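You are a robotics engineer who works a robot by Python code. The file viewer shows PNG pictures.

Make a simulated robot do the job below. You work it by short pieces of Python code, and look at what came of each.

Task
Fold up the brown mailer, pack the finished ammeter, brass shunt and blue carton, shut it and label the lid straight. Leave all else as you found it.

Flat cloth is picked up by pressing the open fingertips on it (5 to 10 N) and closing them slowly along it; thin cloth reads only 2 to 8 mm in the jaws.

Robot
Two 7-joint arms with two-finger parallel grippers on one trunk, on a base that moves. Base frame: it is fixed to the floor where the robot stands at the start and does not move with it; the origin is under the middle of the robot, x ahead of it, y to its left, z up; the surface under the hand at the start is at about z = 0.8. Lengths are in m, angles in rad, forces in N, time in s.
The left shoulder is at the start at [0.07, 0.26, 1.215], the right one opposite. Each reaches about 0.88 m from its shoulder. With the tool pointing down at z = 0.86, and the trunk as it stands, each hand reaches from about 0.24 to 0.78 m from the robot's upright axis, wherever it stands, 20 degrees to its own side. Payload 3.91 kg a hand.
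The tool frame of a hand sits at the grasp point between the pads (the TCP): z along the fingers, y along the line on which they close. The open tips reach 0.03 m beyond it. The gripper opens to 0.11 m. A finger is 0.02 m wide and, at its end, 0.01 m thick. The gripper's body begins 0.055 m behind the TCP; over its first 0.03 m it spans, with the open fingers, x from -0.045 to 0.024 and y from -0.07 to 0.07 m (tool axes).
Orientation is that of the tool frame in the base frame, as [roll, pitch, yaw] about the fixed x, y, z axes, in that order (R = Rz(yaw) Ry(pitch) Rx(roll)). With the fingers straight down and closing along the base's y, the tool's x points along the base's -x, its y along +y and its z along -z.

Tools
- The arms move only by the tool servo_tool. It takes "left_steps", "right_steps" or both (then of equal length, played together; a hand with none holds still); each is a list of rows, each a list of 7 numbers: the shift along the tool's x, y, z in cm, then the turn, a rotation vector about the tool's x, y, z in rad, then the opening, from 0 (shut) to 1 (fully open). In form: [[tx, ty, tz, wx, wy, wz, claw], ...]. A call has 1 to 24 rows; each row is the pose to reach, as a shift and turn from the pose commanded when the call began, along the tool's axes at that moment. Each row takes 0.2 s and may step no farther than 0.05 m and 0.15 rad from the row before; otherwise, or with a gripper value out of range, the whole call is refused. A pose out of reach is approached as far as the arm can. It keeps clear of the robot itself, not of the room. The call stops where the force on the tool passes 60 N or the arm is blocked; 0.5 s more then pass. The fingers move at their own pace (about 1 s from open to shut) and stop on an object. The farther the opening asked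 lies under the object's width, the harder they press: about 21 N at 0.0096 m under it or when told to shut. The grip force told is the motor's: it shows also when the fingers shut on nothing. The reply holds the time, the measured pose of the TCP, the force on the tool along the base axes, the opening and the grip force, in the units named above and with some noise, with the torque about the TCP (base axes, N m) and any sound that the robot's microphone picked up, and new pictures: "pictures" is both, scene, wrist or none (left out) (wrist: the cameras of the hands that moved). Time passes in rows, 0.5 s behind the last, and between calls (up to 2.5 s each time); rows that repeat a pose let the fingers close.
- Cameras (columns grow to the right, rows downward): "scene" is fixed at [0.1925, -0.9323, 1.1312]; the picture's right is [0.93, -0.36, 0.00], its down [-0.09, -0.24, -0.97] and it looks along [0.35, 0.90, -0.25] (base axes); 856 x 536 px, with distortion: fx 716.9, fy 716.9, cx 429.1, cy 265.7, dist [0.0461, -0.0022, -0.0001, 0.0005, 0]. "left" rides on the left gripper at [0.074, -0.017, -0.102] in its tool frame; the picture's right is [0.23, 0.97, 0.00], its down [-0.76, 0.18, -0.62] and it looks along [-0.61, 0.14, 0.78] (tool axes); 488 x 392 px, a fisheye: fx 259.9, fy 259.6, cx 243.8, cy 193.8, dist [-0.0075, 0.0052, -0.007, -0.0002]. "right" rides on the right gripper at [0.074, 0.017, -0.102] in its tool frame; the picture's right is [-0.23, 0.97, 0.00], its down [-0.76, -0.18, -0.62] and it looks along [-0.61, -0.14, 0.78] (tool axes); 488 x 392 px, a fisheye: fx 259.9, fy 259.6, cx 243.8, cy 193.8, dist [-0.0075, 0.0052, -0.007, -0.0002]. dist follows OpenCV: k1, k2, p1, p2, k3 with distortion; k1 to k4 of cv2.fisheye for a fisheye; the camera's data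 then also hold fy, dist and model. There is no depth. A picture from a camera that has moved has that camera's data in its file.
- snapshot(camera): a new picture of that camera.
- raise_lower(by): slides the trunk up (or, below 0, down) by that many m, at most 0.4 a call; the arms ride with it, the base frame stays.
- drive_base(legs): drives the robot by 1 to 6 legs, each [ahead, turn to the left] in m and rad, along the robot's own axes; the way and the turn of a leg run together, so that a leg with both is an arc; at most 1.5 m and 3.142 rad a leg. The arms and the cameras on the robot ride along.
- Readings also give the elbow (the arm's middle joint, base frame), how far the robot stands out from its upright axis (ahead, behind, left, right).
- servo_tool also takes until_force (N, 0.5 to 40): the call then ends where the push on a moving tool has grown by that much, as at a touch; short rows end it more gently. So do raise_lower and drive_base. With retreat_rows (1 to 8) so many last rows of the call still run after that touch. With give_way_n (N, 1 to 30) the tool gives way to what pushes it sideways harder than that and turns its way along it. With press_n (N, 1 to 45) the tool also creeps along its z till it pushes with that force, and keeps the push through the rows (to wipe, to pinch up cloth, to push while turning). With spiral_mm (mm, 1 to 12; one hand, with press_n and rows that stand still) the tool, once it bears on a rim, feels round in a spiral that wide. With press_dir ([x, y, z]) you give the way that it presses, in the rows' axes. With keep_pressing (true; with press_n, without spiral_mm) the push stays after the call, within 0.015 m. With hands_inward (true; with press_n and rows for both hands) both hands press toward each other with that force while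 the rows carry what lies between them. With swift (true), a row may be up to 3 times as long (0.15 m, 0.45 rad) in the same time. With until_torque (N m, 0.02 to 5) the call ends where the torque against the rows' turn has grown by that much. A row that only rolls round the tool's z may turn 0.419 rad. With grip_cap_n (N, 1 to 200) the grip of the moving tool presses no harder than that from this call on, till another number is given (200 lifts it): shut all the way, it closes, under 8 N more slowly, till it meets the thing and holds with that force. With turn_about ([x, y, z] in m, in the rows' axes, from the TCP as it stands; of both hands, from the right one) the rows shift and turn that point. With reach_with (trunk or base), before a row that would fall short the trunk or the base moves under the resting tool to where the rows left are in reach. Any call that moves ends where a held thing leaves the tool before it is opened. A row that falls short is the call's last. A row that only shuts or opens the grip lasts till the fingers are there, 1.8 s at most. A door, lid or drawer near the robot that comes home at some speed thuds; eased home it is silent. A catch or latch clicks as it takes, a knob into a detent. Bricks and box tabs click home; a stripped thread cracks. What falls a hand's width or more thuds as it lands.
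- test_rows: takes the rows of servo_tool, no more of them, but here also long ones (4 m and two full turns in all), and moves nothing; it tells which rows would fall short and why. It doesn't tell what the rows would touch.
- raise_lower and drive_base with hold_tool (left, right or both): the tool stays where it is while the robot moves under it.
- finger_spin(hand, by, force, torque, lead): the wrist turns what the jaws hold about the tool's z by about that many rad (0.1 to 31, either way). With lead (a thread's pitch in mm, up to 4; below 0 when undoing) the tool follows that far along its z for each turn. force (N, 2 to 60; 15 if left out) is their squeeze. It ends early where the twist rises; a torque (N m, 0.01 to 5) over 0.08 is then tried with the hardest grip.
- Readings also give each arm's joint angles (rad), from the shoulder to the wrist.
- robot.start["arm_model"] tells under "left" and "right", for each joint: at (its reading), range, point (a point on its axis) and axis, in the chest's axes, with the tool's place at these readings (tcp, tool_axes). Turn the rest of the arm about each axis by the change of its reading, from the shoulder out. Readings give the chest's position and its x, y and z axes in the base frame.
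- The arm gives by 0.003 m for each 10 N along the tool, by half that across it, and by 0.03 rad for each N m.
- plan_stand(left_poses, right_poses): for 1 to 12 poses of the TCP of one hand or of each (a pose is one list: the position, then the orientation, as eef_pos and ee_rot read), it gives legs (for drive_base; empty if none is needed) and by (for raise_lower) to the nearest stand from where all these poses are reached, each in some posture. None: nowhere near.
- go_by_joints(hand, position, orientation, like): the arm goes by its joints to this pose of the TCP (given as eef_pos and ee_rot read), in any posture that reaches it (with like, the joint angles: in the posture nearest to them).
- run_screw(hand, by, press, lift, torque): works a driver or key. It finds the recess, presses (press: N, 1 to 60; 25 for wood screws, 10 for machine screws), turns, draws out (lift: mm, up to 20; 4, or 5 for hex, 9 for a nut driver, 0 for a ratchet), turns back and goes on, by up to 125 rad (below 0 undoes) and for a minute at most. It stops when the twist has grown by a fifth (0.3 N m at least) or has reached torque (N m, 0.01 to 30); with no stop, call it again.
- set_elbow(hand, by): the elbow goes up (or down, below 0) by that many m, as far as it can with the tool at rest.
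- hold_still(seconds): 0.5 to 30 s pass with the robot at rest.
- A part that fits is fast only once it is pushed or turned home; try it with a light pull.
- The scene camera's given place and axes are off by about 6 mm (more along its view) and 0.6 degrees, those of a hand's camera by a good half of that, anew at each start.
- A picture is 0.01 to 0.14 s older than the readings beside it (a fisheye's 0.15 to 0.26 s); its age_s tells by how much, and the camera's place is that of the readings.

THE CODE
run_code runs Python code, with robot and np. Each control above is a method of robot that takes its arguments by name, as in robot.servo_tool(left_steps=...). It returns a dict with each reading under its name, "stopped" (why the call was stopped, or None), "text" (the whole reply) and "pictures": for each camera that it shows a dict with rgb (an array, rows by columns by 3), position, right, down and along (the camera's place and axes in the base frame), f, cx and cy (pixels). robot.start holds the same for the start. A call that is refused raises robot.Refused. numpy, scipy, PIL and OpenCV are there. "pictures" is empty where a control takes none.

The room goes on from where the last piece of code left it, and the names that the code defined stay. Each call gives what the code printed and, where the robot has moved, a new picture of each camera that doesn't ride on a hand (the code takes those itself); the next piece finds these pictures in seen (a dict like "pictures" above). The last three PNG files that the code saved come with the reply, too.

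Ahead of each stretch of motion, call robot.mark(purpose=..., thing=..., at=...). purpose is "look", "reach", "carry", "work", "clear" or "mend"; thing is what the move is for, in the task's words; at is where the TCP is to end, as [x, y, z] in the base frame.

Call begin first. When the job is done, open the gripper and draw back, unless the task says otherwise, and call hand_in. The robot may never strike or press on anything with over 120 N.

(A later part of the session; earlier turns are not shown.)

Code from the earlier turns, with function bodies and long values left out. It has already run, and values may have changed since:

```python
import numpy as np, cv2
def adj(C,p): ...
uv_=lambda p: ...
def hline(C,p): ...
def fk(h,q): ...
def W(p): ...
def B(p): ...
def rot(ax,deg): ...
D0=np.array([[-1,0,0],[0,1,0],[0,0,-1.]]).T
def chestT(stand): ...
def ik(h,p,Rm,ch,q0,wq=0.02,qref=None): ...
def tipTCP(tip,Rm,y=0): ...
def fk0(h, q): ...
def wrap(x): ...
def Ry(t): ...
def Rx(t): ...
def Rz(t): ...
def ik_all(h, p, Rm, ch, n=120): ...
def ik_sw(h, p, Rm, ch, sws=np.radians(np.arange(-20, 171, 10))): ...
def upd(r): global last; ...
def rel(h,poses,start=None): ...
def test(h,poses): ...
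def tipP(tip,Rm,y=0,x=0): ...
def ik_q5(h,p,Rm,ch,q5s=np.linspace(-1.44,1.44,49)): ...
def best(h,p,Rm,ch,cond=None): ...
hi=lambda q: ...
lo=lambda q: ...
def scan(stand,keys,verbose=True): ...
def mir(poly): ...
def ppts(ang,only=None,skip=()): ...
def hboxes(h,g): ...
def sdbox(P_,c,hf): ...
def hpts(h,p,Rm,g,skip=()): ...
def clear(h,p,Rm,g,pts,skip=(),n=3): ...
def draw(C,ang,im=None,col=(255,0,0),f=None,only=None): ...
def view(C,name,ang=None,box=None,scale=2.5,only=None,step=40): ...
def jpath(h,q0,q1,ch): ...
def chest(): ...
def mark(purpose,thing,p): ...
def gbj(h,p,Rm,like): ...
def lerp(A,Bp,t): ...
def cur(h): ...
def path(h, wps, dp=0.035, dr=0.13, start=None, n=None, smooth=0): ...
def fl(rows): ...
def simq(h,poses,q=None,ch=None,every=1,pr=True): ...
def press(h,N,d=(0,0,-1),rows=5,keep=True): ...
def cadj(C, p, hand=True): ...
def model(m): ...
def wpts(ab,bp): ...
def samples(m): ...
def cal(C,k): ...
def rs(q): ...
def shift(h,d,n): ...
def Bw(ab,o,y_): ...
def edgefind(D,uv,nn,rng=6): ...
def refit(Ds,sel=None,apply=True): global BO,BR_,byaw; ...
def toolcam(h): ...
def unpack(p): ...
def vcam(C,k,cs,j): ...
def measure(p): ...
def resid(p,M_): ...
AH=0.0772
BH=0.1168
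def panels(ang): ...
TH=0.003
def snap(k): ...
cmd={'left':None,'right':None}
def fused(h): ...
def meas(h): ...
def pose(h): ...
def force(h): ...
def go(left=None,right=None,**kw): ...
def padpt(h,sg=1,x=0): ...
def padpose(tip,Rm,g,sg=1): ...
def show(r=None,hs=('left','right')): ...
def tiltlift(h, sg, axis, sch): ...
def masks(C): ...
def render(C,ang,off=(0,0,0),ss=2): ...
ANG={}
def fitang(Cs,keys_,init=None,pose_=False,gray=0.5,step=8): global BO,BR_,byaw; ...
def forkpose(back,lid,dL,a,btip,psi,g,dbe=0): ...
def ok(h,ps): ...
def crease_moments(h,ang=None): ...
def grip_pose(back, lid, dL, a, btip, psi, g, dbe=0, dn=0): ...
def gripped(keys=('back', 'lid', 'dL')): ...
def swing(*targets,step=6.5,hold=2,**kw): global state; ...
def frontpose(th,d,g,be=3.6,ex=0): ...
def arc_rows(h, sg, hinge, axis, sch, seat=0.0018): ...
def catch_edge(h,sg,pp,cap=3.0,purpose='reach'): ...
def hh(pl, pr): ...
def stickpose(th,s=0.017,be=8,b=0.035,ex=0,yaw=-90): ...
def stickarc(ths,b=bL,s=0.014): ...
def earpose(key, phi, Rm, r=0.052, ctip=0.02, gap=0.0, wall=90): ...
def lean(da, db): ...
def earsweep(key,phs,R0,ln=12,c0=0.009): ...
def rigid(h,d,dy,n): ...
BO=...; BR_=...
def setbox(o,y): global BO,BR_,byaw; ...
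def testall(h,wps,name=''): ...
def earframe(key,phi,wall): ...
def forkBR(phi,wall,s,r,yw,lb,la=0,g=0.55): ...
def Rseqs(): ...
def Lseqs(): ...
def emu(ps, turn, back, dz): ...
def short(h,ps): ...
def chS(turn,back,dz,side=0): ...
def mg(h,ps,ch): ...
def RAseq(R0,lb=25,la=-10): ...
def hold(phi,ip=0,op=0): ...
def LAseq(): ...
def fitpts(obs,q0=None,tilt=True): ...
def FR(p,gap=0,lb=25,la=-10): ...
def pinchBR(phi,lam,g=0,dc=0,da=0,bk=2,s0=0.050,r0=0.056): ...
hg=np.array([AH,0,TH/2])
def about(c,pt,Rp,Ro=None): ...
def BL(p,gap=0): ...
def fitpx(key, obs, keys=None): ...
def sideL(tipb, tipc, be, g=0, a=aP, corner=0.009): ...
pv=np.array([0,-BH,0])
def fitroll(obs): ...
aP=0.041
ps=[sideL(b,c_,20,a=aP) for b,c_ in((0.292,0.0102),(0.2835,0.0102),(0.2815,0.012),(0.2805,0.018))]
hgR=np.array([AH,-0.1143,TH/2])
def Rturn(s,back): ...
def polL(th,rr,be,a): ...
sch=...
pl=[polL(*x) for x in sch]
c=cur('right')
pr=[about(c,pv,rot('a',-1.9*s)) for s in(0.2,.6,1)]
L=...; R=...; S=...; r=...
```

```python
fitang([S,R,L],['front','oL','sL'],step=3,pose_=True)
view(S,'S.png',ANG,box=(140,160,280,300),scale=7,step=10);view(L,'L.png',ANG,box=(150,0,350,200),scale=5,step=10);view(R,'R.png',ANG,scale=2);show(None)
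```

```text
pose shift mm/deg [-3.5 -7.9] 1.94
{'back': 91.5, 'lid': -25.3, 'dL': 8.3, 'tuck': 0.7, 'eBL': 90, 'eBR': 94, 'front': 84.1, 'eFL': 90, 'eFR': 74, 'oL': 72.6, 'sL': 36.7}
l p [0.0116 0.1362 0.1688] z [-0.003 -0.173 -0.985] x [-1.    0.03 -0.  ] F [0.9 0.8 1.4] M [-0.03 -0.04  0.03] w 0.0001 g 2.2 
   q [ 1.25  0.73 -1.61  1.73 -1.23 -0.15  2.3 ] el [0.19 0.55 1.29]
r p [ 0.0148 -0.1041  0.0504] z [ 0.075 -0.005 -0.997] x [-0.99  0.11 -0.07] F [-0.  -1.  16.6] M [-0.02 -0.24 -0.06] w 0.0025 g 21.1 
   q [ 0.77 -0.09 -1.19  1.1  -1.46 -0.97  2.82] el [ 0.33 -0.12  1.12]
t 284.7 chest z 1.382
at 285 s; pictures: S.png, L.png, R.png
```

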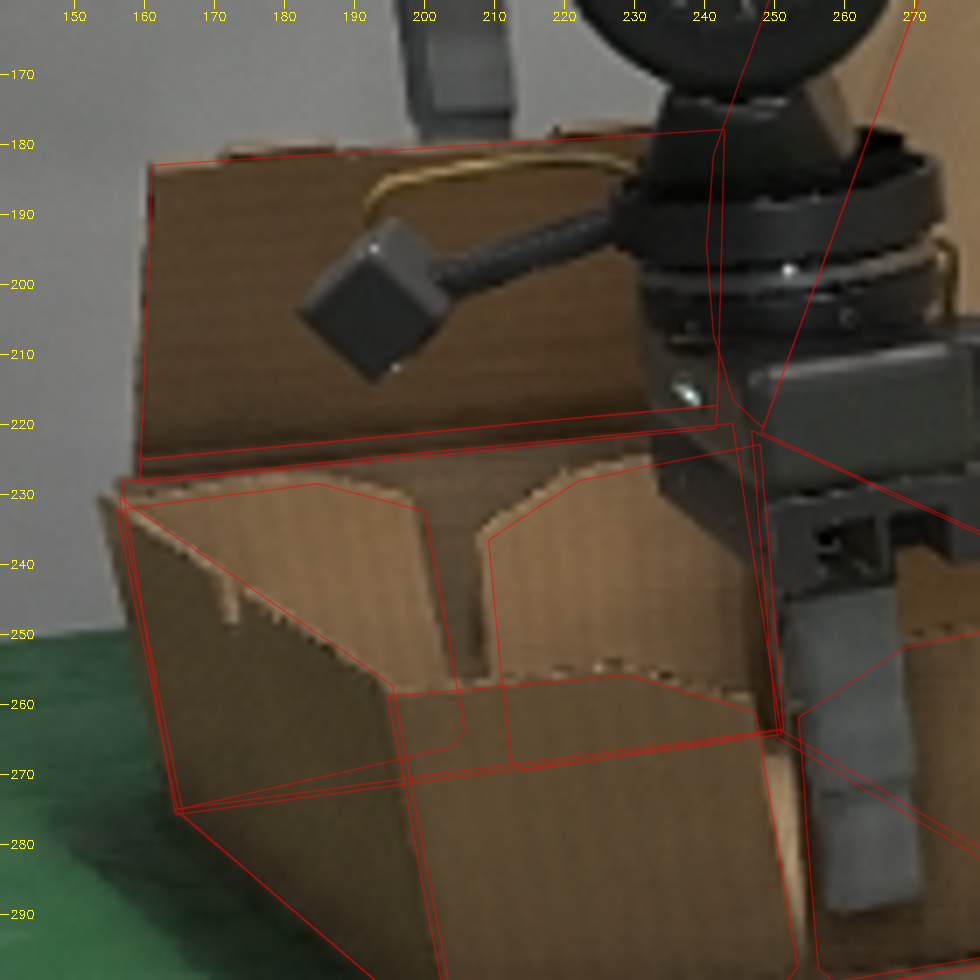

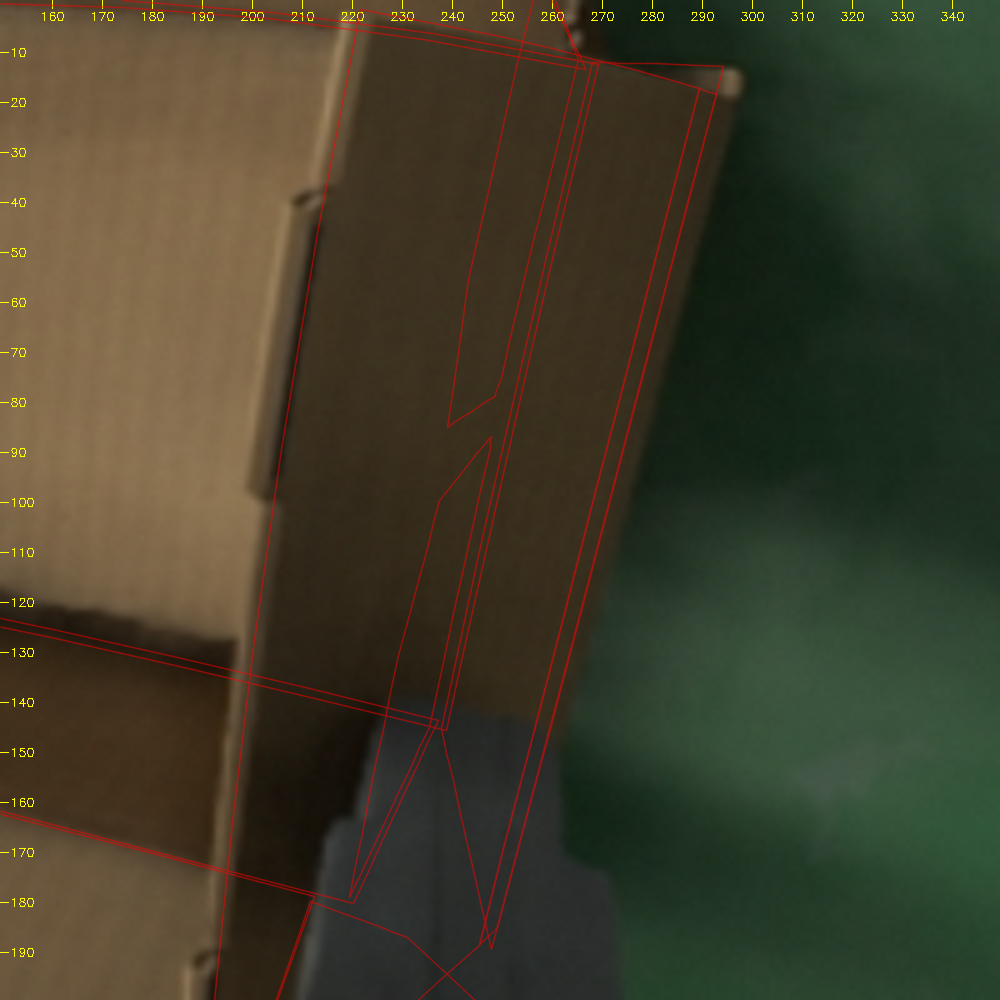

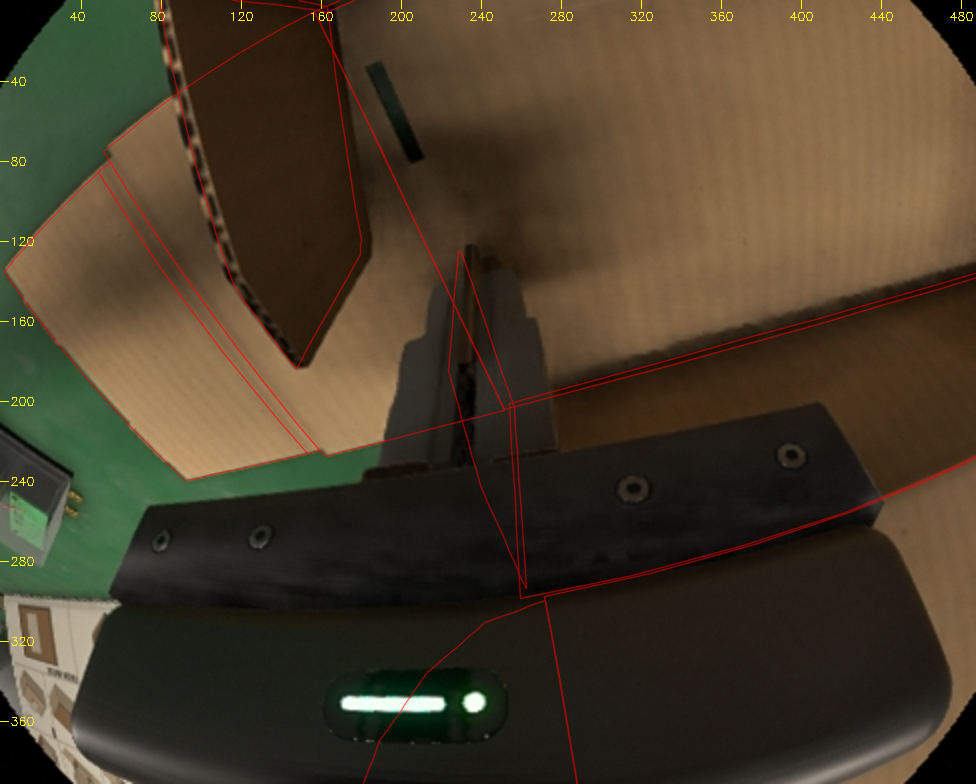

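```python
def twotip(Pi,Po,a,s=1,R0=None):
    # Pi: the inner finger's pad corner, Po: the outer finger's pad corner, as (|b|,c)
    d=np.array(Po)-Pi;be=np.degrees(np.arctan2(-d[1],d[0]));w=np.linalg.norm(d);m=(np.array(Po)+Pi)/2
    Rm=rot('a',-s*be)@(D0 if R0 is None else R0)
    return (np.array([a,s*m[0],m[1]])-0.03*Rm[:,2],Rm,w/0.11)
def rollcfg(om,psi,di,do,ex=0.0):
    u=lambda t:np.array([np.cos(np.radians(t)),np.sin(np.radians(t))])
    h0=np.array([BH,TH/2]);h2=h0+0.0837*u(om)+0.007*u((om+psi)/2)
    Po=h0+do*u(om)+(TH/2+ex)*u(om-90);Pi=h2+di*u(psi)+TH/2*u(psi-90)
    return Pi,Po
def rollpose(om,psi,di,do,a,s=1,ex=0,R0=None):
    Pi,Po=rollcfg(om,psi,di,do,ex)
    if psi<185:   # the tip's end bears, not the pad's corner
        d=(Po-Pi)/np.linalg.norm(Po-Pi);Pi=Pi+d*0.006*min(1,(185-psi)/20)
    return twotip(Pi,Po,a,s,R0)
aP=0.006
w1=sideL(0.117,0.139,22,g=0.2,a=0.010)
w2=twotip([0.116,0.130],[0.160,0.090],0.008)
w3=twotip([0.103,0.124],[0.156,0.071],aP)
cfg=[(79,150,.054,.070),(85,170,.055,.066),(89,190,.056,.058),(90,215,.058,.045)]
wps=[w1,w2,w3]+[rollpose(*x,aP,ex=0.001) for x in cfg]
for q in wps: print(q[0].round(3),round(np.degrees(np.arcsin(-q[1][1,2])),1),round(q[2]*.11,3))
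for x,q in zip(cfg,wps[3:]):
    A={**ANG,'oL':x[0],'sL':(x[1]-x[0])/2,'iL':(x[1]-x[0])/2};print(x,clear('left',*q,ppts(A),n=4),hh(q,cur('right'))[0])
cmd['left']=None
ps=path('left',wps,dp=0.012,dr=0.11);print(len(ps),short('left',ps));simq('left',ps,every=4);
```

```text
[0.01  0.147 0.159] 22.0 0.022
[0.008 0.158 0.132] 42.3 0.059
[0.006 0.151 0.119] 45.0 0.075
[0.006 0.132 0.113] 44.9 0.063
[0.006 0.113 0.109] 30.2 0.064
[0.006 0.099 0.099] 19.3 0.067
[0.006 0.096 0.081] 9.8 0.058
(79, 150, 0.054, 0.07) [(-0.0013, 'tip-', 'iL'), (0.0017, 'tip+', 'oL'), (0.0082, 'tip+', 'sL'), (0.0148, 'tip+', 'iL')] 0.1125
(85, 170, 0.055, 0.066) [(-0.0004, 'tip-', 'iL'), (0.001, 'tip+', 'oL'), (0.0083, 'tip+', 'sL'), (0.0093, 'tip+', 'eBL')] 0.0927
(89, 190, 0.056, 0.058) [(0.001, 'tip-', 'iL'), (0.0015, 'tip+', 'oL'), (0.0046, 'tip+', 'eBL'), (0.0074, 'tip+', 'eFL')] 0.0819
(90, 215, 0.058, 0.045) [(0.001, 'tip-', 'iL'), (0.0015, 'tip+', 'oL'), (0.0036, 'tip+', 'eBL'), (0.0057, 'tip+', 'eFL')] 0.0677
14 ok
   3 e0.000 [ 1.09  0.86 -1.53  1.5  -0.98  0.27  1.97] el [0.14 0.57 1.26]
   7 e0.000 [ 0.99  0.81 -1.52  1.36 -0.89  0.46  1.87] el [0.14 0.56 1.23]
   11 e0.000 [ 1.06  0.72 -1.58  1.58 -1.   -0.05  2.13] el [0.17 0.54 1.23]
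   13 e0.000 [ 1.09  0.61 -1.65  1.58 -1.09 -0.26  2.25] el [0.2  0.51 1.23]
at 285 s; pictures: scene
```

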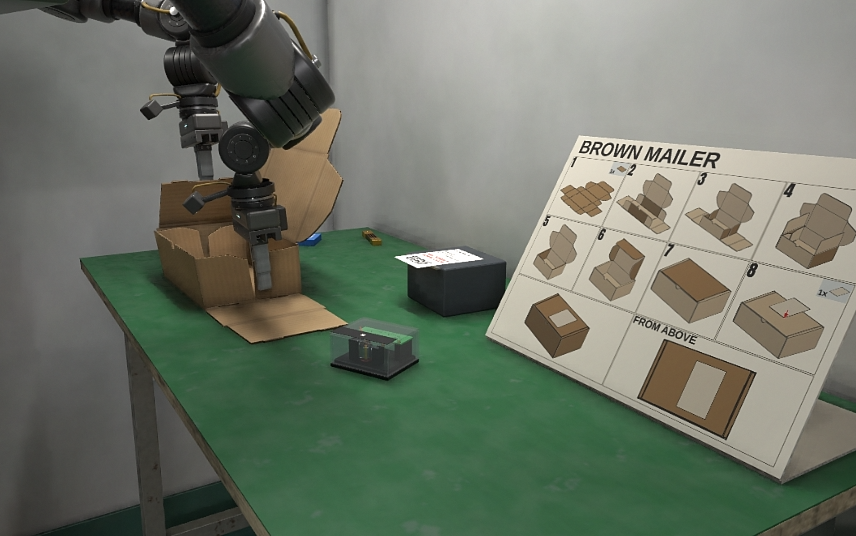

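```python
ps=path('left',wps[:-1],dp=0.010,dr=0.09);print(len(ps))
mark('work','brown mailer',ps[-1][0]);r=go(left=ps);show(r)
L=snap('L');S=snap('S');R=snap('R');ANG.update(oL=89,sL=50,iL=50)
fitang([S,R,L],['front'],step=2,pose_=True)
view(S,'S.png',ANG,box=(140,160,320,320),scale=5.5,step=10);view(L,'L.png',ANG,scale=2.2);view(R,'R.png',ANG,scale=2)
```

```text
15
  > right_still pressing with: 16
  > stops so far: 2, the hardest at 108 N
l p [0.0053 0.1014 0.1016] z [-0.001 -0.329 -0.944] x [-1. -0.  0.] F [-0.9  5.4  6.4] M [ 0.05  0.01 -0.09] w 0.0675 g 1.4 
   q [ 1.06  0.7  -1.57  1.59 -1.04 -0.11  2.16] el [0.18 0.54 1.23]
r p [ 0.0151 -0.1038  0.05  ] z [ 0.07  -0.004 -0.998] x [-0.99  0.11 -0.07] F [ 1.2 -1.7 16.5] M [-0.01 -0.13 -0.14] w 0.0025 g 21.2 
   q [ 0.77 -0.09 -1.19  1.09 -1.45 -0.96  2.82] el [ 0.33 -0.12  1.12]
t 288.1 chest z 1.3834
pose shift mm/deg [1.4 3.2] -0.33
{'back': 91.5, 'lid': -25.3, 'dL': 8.3, 'tuck': 0.7, 'eBL': 90, 'eBR': 94, 'front': 82.3, 'eFL': 90, 'eFR': 74, 'oL': 89, 'sL': 50, 'iL': 50}
at 288 s; pictures: scene, S.png, L.png, R.png
```

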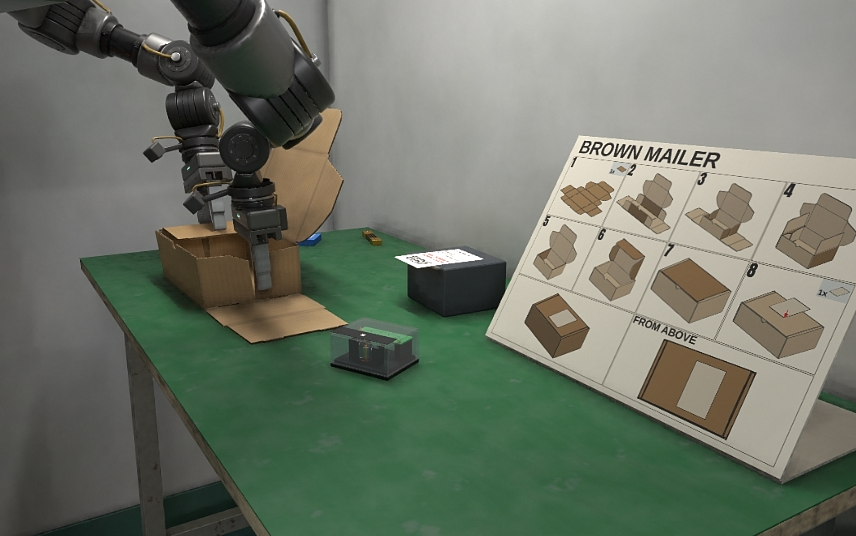

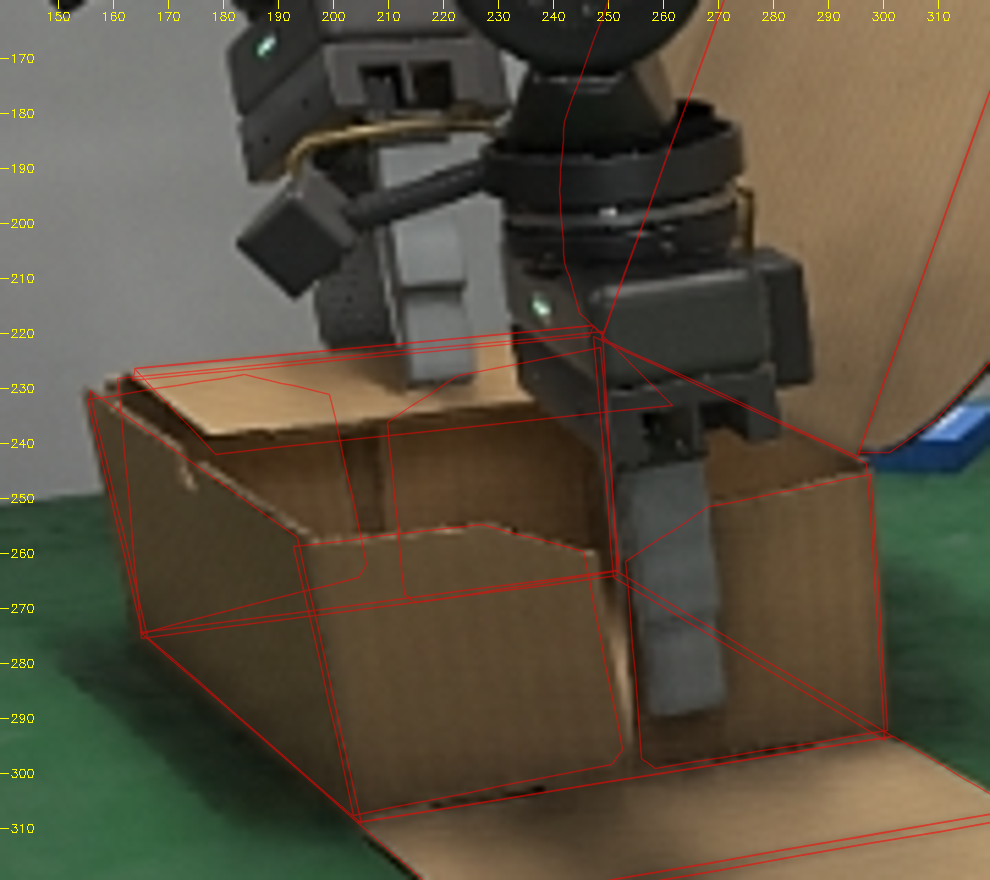

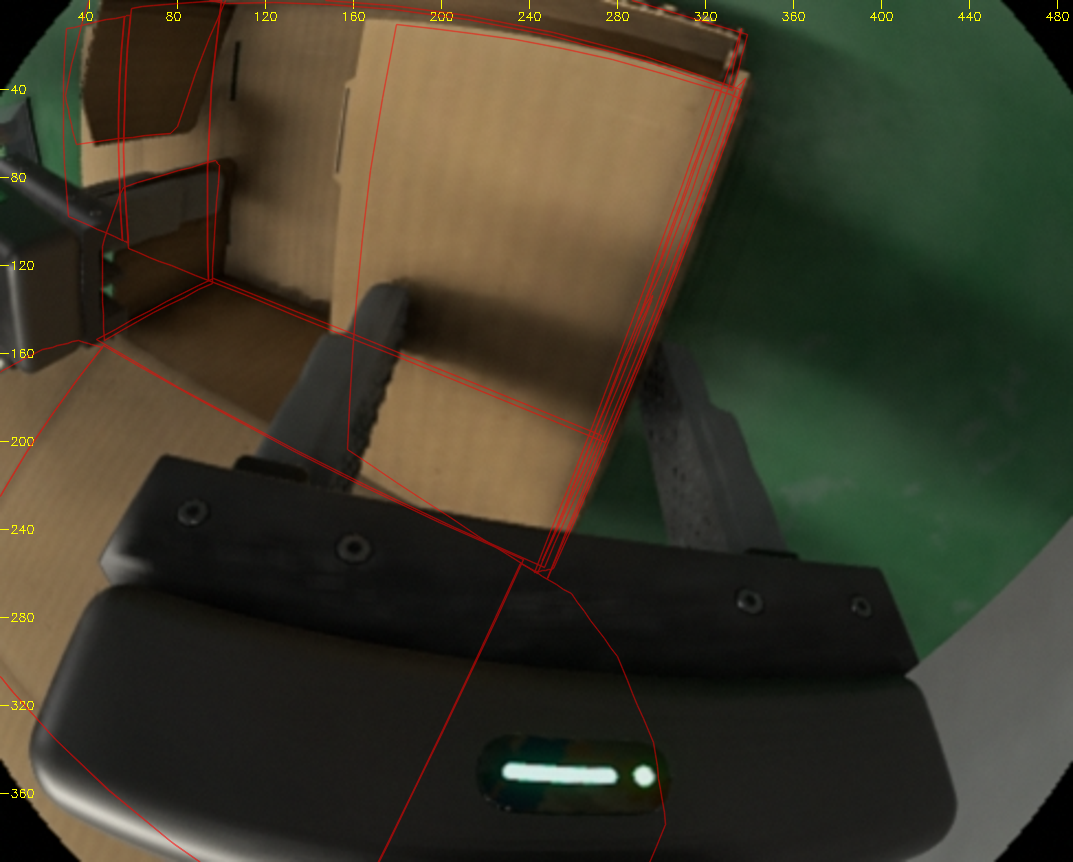

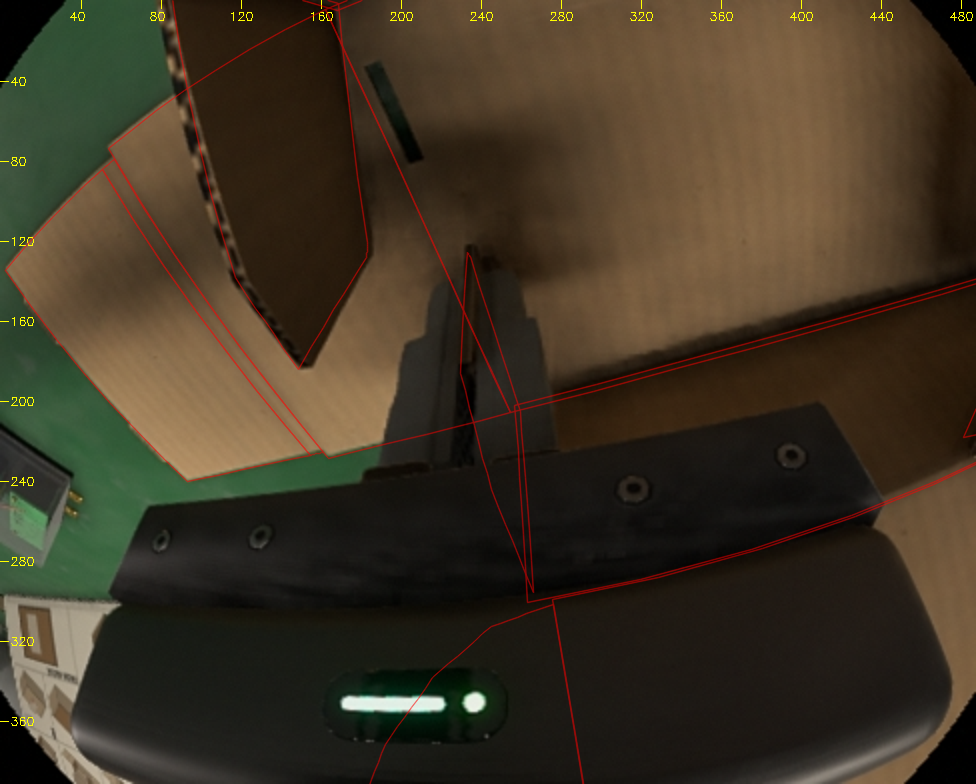

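```python
def rollcfg(om,psi,di,do,ex=0.0):
    u=lambda t:np.array([np.cos(np.radians(t)),np.sin(np.radians(t))])
    h0=np.array([BH,TH/2]);h2=h0+0.0837*u(om)+0.007*u(min(om+0.85*(psi-om),177))
    Po=h0+do*u(om)+(TH/2+ex)*u(om-90);Pi=h2+di*u(psi)+TH/2*u(psi-90)
    return Pi,Po
cmd['left']=None;aP=0.004;print(padpt('left',1),padpt('left',-1))
cfg=[(89,196,.053,.053),(89.5,210,.056,.046),(90,225,.060,.037),(90,238,.064,.028),(90,249,.068,.021)]
wps=[rollpose(*x,aP,ex=0.001) for x in cfg]
for q in wps: print(q[0].round(4),round(np.degrees(np.arcsin(-q[1][1,2])),1),round(q[2]*.11,3),clear('left',*q,ppts(ANG,skip=['oL','iL','sL','eFL','eBL']),n=1),hh(q,cur('right'))[0])
ps=path('left',wps,dp=0.008,dr=0.06);print(len(ps))
if ok('left',ps):
    mark('work','brown mailer',ps[-1][0]);r=go(left=ps,until_force=14);show(r)
    L=snap('L');S=snap('S');R=snap('R');ANG.update(oL=89,sL=87,iL=72)
    view(S,'S.png',ANG,box=(140,160,320,320),scale=5.5,step=10);view(L,'L.png',ANG,scale=2.2)
```

```text
[0.0031 0.1208 0.0619] [0.0036 0.0559 0.0845]
[0.004  0.0986 0.0922] 16.6 0.063 [(0.0379, 'aux', 'dL')] 0.0819
[0.004  0.0962 0.0826] 11.0 0.06 [(0.0368, 'aux', 'dL')] 0.0724
[0.004  0.096  0.0712] 6.1 0.053 [(0.0341, 'aux', 'dL')] 0.0667
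[0.004  0.0987 0.0607] 3.3 0.045 [(0.0266, 'tip+', 'base')] 0.0665
[0.004  0.1018 0.0526] 0.2 0.035 [(0.0196, 'tip+', 'base')] 0.0665
7
  > right_still pressing with: 16
  > stops so far: 2, the hardest at 108 N
  > stopped in row 6 (left hand): the force on the tool changed by as much as was asked; the commanded pose now lies on the row's line, as far along as the tool got
l p [0.0037 0.0998 0.0688] z [-0.005 -0.08  -0.997] x [-1.   -0.01  0.01] F [-1.   7.7 -2.3] M [ 0.18 -0.01  0.02] w 0.0435 g 5.9 
   q [ 1.07  0.57 -1.65  1.54 -1.14 -0.34  2.27] el [0.21 0.5  1.22]
r p [ 0.0144 -0.108   0.0507] z [ 0.063  0.007 -0.998] x [-0.99  0.11 -0.06] F [-0.2 -4.2 15.8] M [ 0.37 -0.02 -0.19] w 0.0025 g 21.0 
   q [ 0.77 -0.08 -1.18  1.1  -1.45 -0.96  2.82] el [ 0.33 -0.12  1.12]
t 290.3 chest z 1.3836
at 290 s; pictures: scene, S.png, L.png
```

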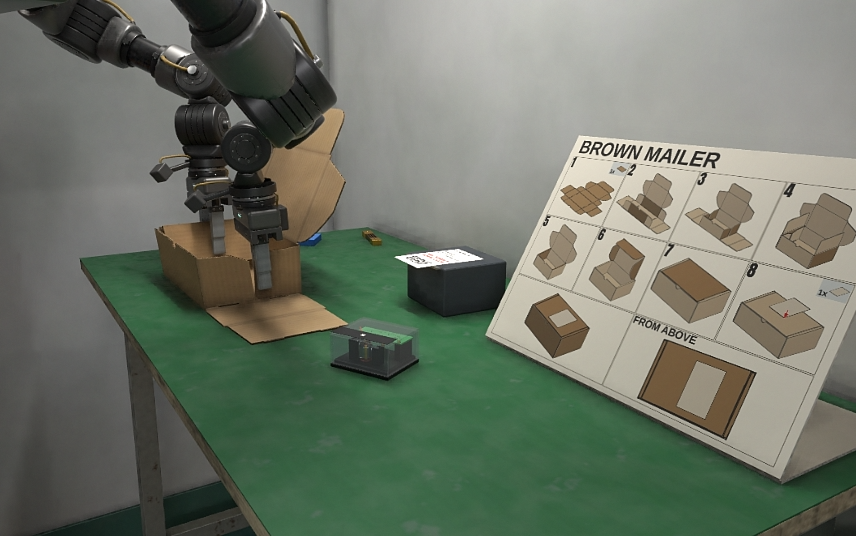

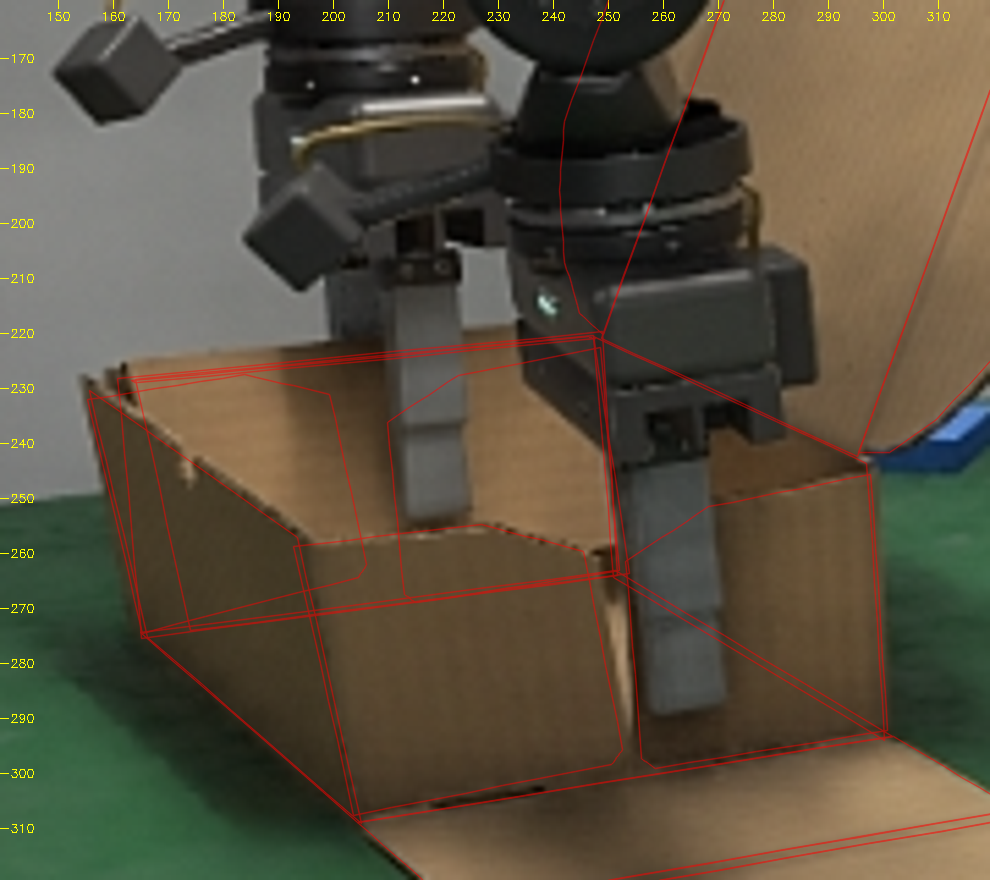

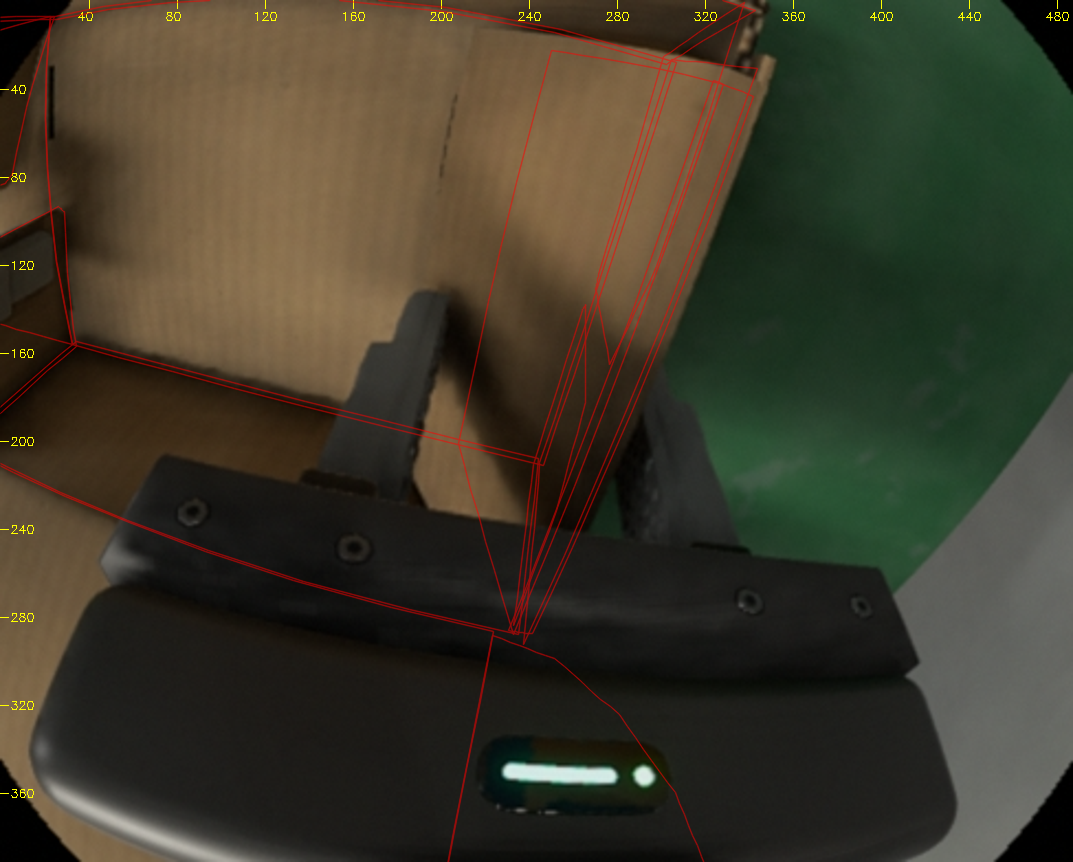

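```python
BO=BO+BR_@[0,0.0035,0];cmd['left']=None
cfg=[(90,237,.063,.030),(90,248,.067,.022),(90,257,.068,.019)]
wps=[rollpose(*x,aP,ex=0.001) for x in cfg]
for q in wps: print(q[0].round(4),round(np.degrees(np.arcsin(-q[1][1,2])),1),round(q[2]*.11,3))
ps=path('left',wps,dp=0.006,dr=0.05);print(len(ps))
if ok('left',ps):
    mark('work','brown mailer',ps[-1][0]);r=go(left=ps);show(r);print(padpt('left',1),padpt('left',-1))
    L=snap('L');S=snap('S');R=snap('R');ANG.update(oL=90,sL=87,iL=80)
    view(S,'S.png',ANG,box=(140,160,320,320),scale=5.5,step=10);view(L,'L.png',ANG,scale=2.2)
```

```text
[0.004  0.0981 0.0625] 2.6 0.045
[0.004  0.1017 0.0538] 0.8 0.036
[0.004  0.1052 0.0501] -1.9 0.026
4
  > right_still pressing with: 16
  > stops so far: 2, the hardest at 108 N
l p [0.0047 0.1026 0.0533] z [ 0.008  0.022 -1.   ] x [-1.   -0.   -0.01] F [-0.2  3.3  3.1] M [-0.18 -0.    0.02] w 0.0278 g 2.5 
   q [ 1.06  0.52 -1.69  1.49 -1.16 -0.43  2.3 ] el [0.22 0.49 1.21]
r p [ 0.0145 -0.1108  0.0505] z [ 0.064 -0.003 -0.998] x [-0.99  0.11 -0.06] F [ 1.4 -3.  16.6] M [ 0.    0.1  -0.08] w 0.0025 g 21.8 
   q [ 0.77 -0.09 -1.18  1.09 -1.46 -0.96  2.82] el [ 0.33 -0.12  1.12]
t 291.7 chest z 1.3844
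[0.0049 0.1177 0.0237] [0.005  0.0888 0.023 ]
at 292 s; pictures: scene, S.png, L.png
```

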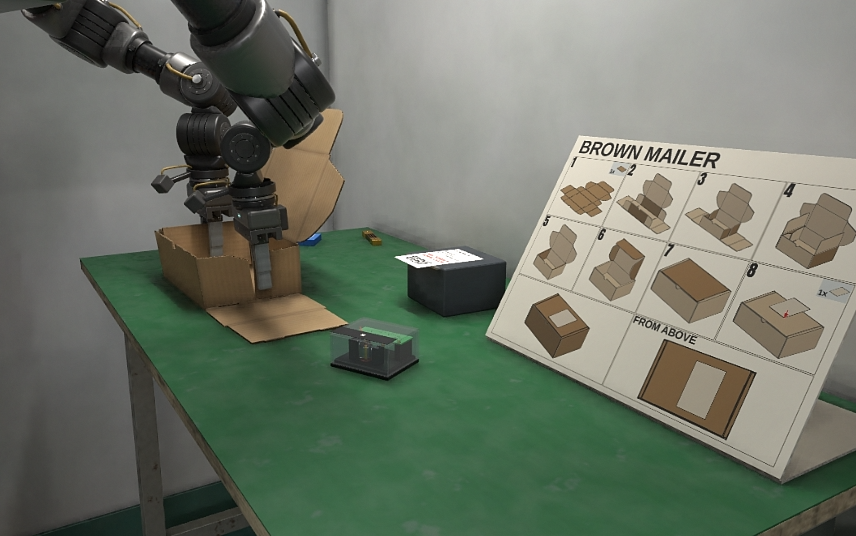

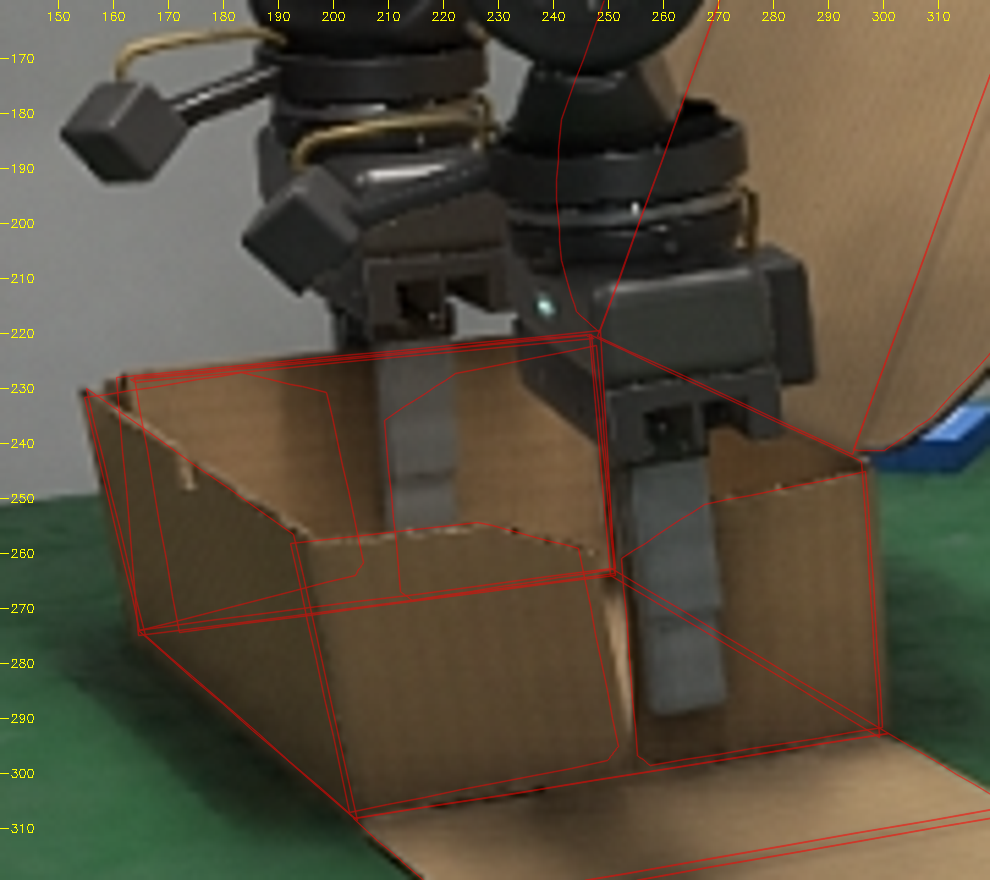

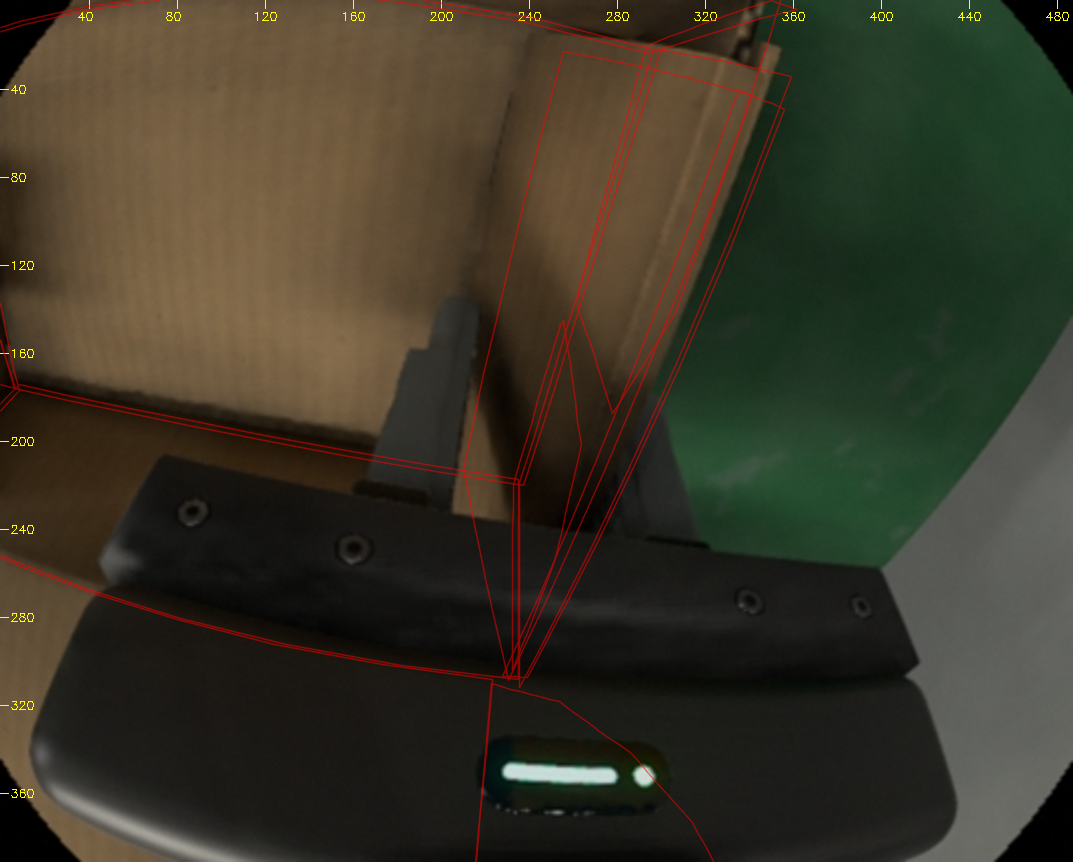

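```python
def pinchwall(w,ctip,s=1,ln=1.2,a=None,g=None,bo=0.1185):
    Rm=rot('a',s*ln)@D0
    tip=np.array([aP if a is None else a,s*(bo+0.08*np.sin(np.radians(ln))*0.6-w/2),ctip])
    return (tipP(tip,Rm),Rm,w/0.11 if g is None else g)
ps=[pinchwall(.022,.019),pinchwall(.017,.017),pinchwall(.013,.017),pinchwall(.0105,.017,g=0.06),pinchwall(.010,.017,g=0),pinchwall(.010,.017,g=0)]
print([q[0].round(4) for q in ps])
if ok('left',ps):
    mark('work','brown mailer',ps[-1][0]);r=go(left=ps);show(r);print(padpt('left',1),padpt('left',-1))
    L=snap('L');S=snap('S');R=snap('R');ANG.update(oL=90,sL=90,iL=91)
    view(S,'S.png',ANG,box=(140,160,320,320),scale=5.5,step=10);view(L,'L.png',None,scale=2.2)
```

```text
[array([0.004 , 0.1079, 0.049 ]), array([0.004 , 0.1104, 0.047 ]), array([0.004 , 0.1124, 0.047 ]), array([0.004 , 0.1136, 0.047 ]), array([0.004 , 0.1139, 0.047 ]), array([0.004 , 0.1139, 0.047 ])]
  > right_still pressing with: 16
  > stops so far: 2, the hardest at 108 N
l p [0.0047 0.1114 0.0469] z [-0.001  0.008 -1.   ] x [-1. -0.  0.] F [-0.2 -2.3  1.4] M [-0.52 -0.    0.1 ] w 0.0087 g 21.5 
   q [ 1.05  0.54 -1.69  1.46 -1.13 -0.4   2.25] el [0.21 0.49 1.21]
r p [ 0.0146 -0.1113  0.0504] z [ 0.064 -0.003 -0.998] x [-0.99  0.11 -0.06] F [ 0.1 -1.3 15.4] M [-0.03  0.12 -0.04] w 0.0025 g 20.5 
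   q [ 0.77 -0.09 -1.18  1.09 -1.46 -0.96  2.82] el [ 0.33 -0.12  1.12]
t 293.4 chest z 1.3845
[0.0047 0.1166 0.017 ] [0.0047 0.1067 0.0169]
at 293 s; pictures: scene, S.png, L.png
```

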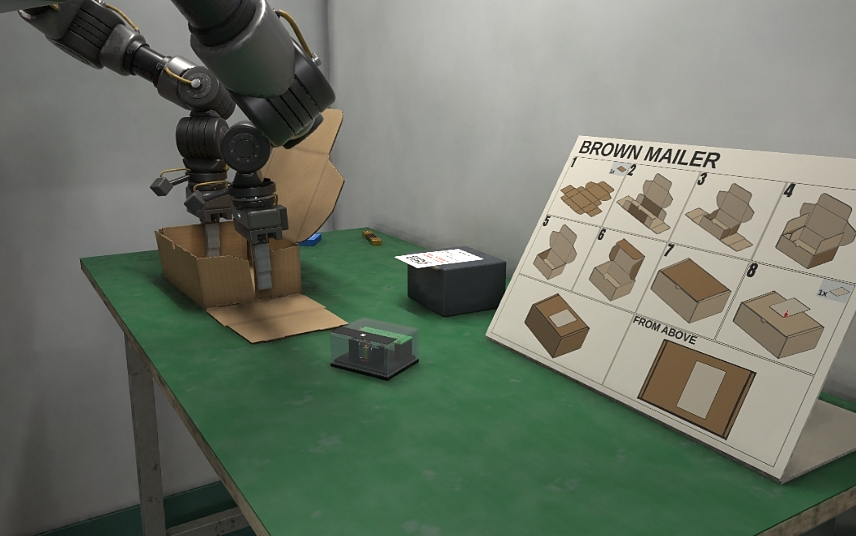

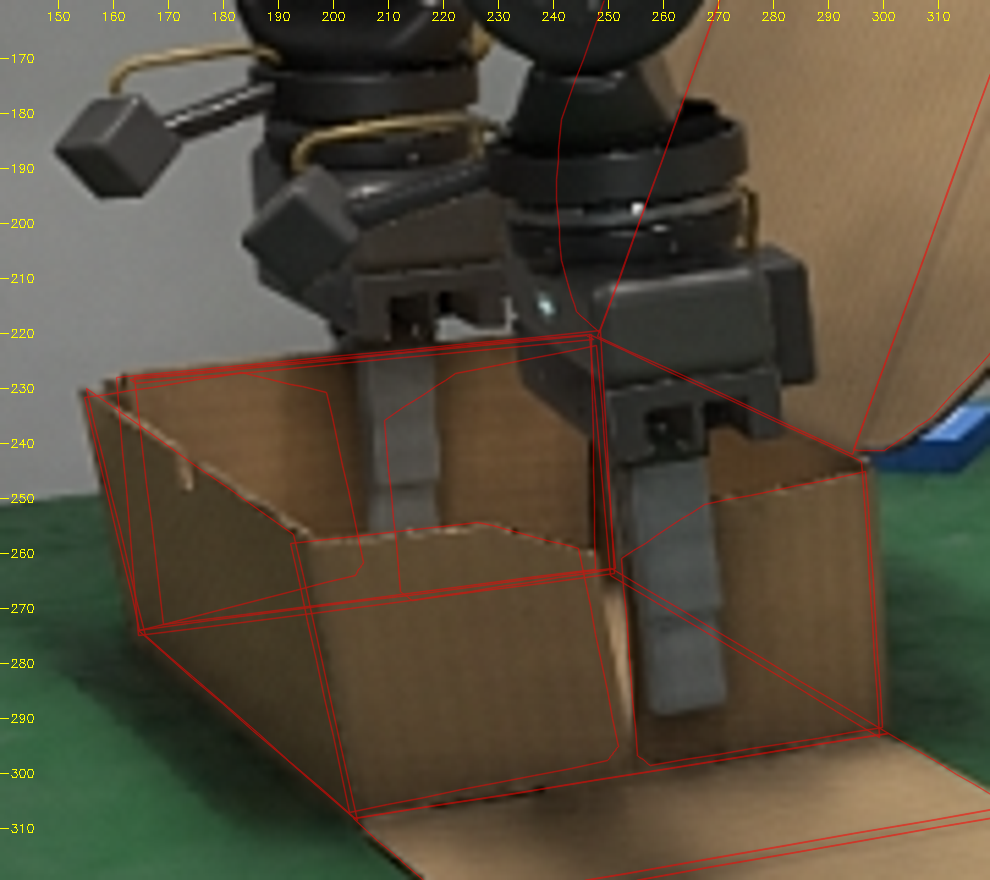

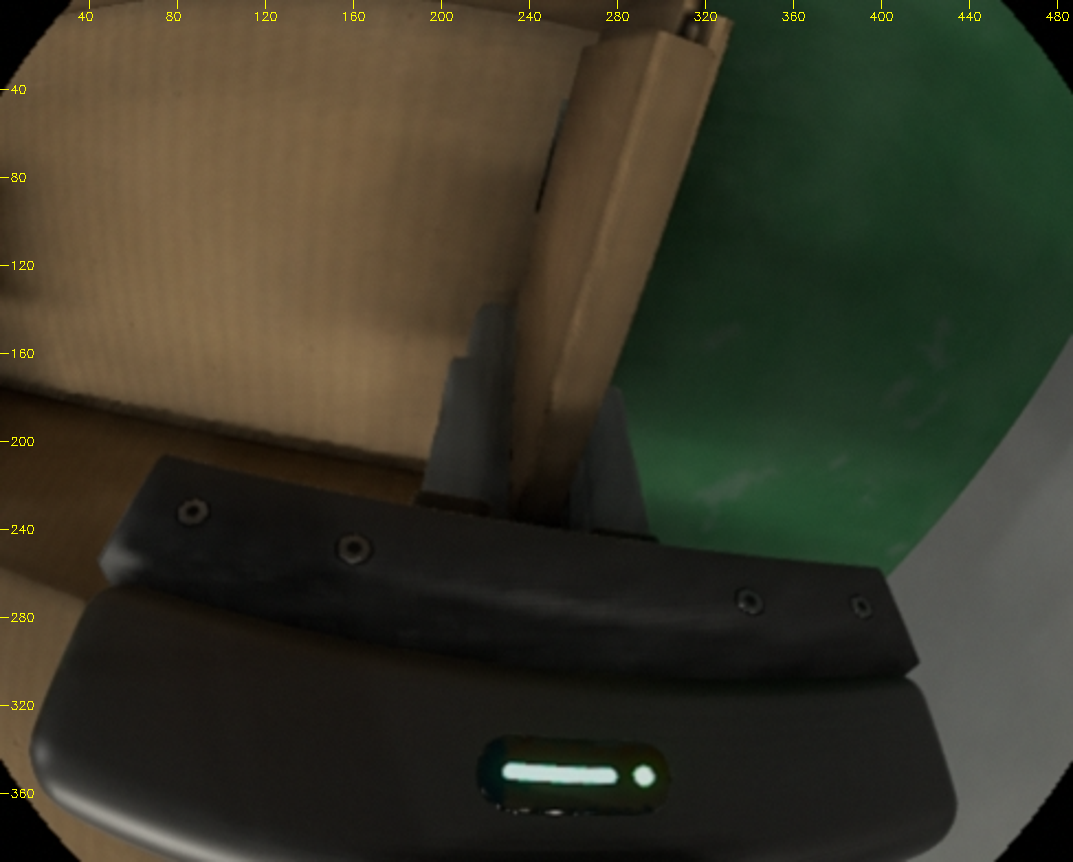

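```python
print(r['text'][-700:]);print([k for k in r])
mark('work','brown mailer',cur('left')[0]+[0,0,-0.004])
r=press('left',14,rows=5,keep=False);show(r);print(padpt('left',1),padpt('left',-1))
L=snap('L');S=snap('S');view(L,'L.png',None,box=(180,0,380,200),scale=5,step=20)
```

```text
ht_eef_pos: [0.3514, 0.1769, 0.8504]
right_ee_rot: [3.138, 0.064, -3.039]
right_wrist_force: [0.4, -1.2, 15.4]
right_still pressing with: 16
right_moment: [-0.05, 0.11, -0.04]
right_width: 0.0025
right_gripper_force: 20.5
right_joint angles: [0.771, -0.087, -1.185, 1.087, -1.457, -0.958, 2.815]
right_elbow: [0.3467, -0.0624, 1.122]
left joints allow a turn about the tool's z of: [5.585, -0.873]
trunk travel left (down, up): [-0.894, 0.046]
robot x, y, heading: [-0.0412, -0.0127, 0.401]
stands out: [0.556, 0.284, 0.5, 0.323]
chest position: [-0.0421, -0.0156, 1.3845]
chest axes: [[0.9205, 0.3907, 0.001], [-0.3907, 0.9205, 0.0005], [-0.0008, -0.0008, 1.0]]
stops so far: 2, the hardest at 108 N
['stopped', 'text', 'clock', 'left_eef_pos', 'left_ee_rot', 'left_wrist_force', 'left_moment', 'left_width', 'left_gripper_force', 'left_joint angles', 'left_elbow', 'right_eef_pos', 'right_ee_rot', 'right_wrist_force', 'right_still pressing with', 'right_moment', 'right_width', 'right_gripper_force', 'right_joint angles', 'right_elbow', "left joints allow a turn about the tool's z of", 'trunk travel left (down, up)', 'robot x, y, heading', 'stands out', 'chest position', 'chest axes', 'stops so far', 'pictures']
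  > right_still pressing with: 16
  > stops so far: 2, the hardest at 108 N
l p [0.0046 0.1113 0.0467] z [-0.001  0.008 -1.   ] x [-1. -0.  0.] F [-1.7 -1.6 14.6] M [-0.51  0.08  0.17] w 0.0087 g 21.2 
   q [ 1.05  0.53 -1.68  1.46 -1.13 -0.4   2.24] el [0.21 0.49 1.21]
r p [ 0.0141 -0.1115  0.0507] z [ 0.065 -0.003 -0.998] x [-0.99  0.11 -0.06] F [ 2.6  1.1 15. ] M [-0.09  0.1   0.02] w 0.0025 g 21.4 
   q [ 0.77 -0.09 -1.18  1.09 -1.46 -0.96  2.81] el [ 0.33 -0.12  1.12]
t 294.9 chest z 1.384
[0.0046 0.1164 0.0168] [0.0046 0.1065 0.0167]
at 295 s; pictures: scene, L.png
```

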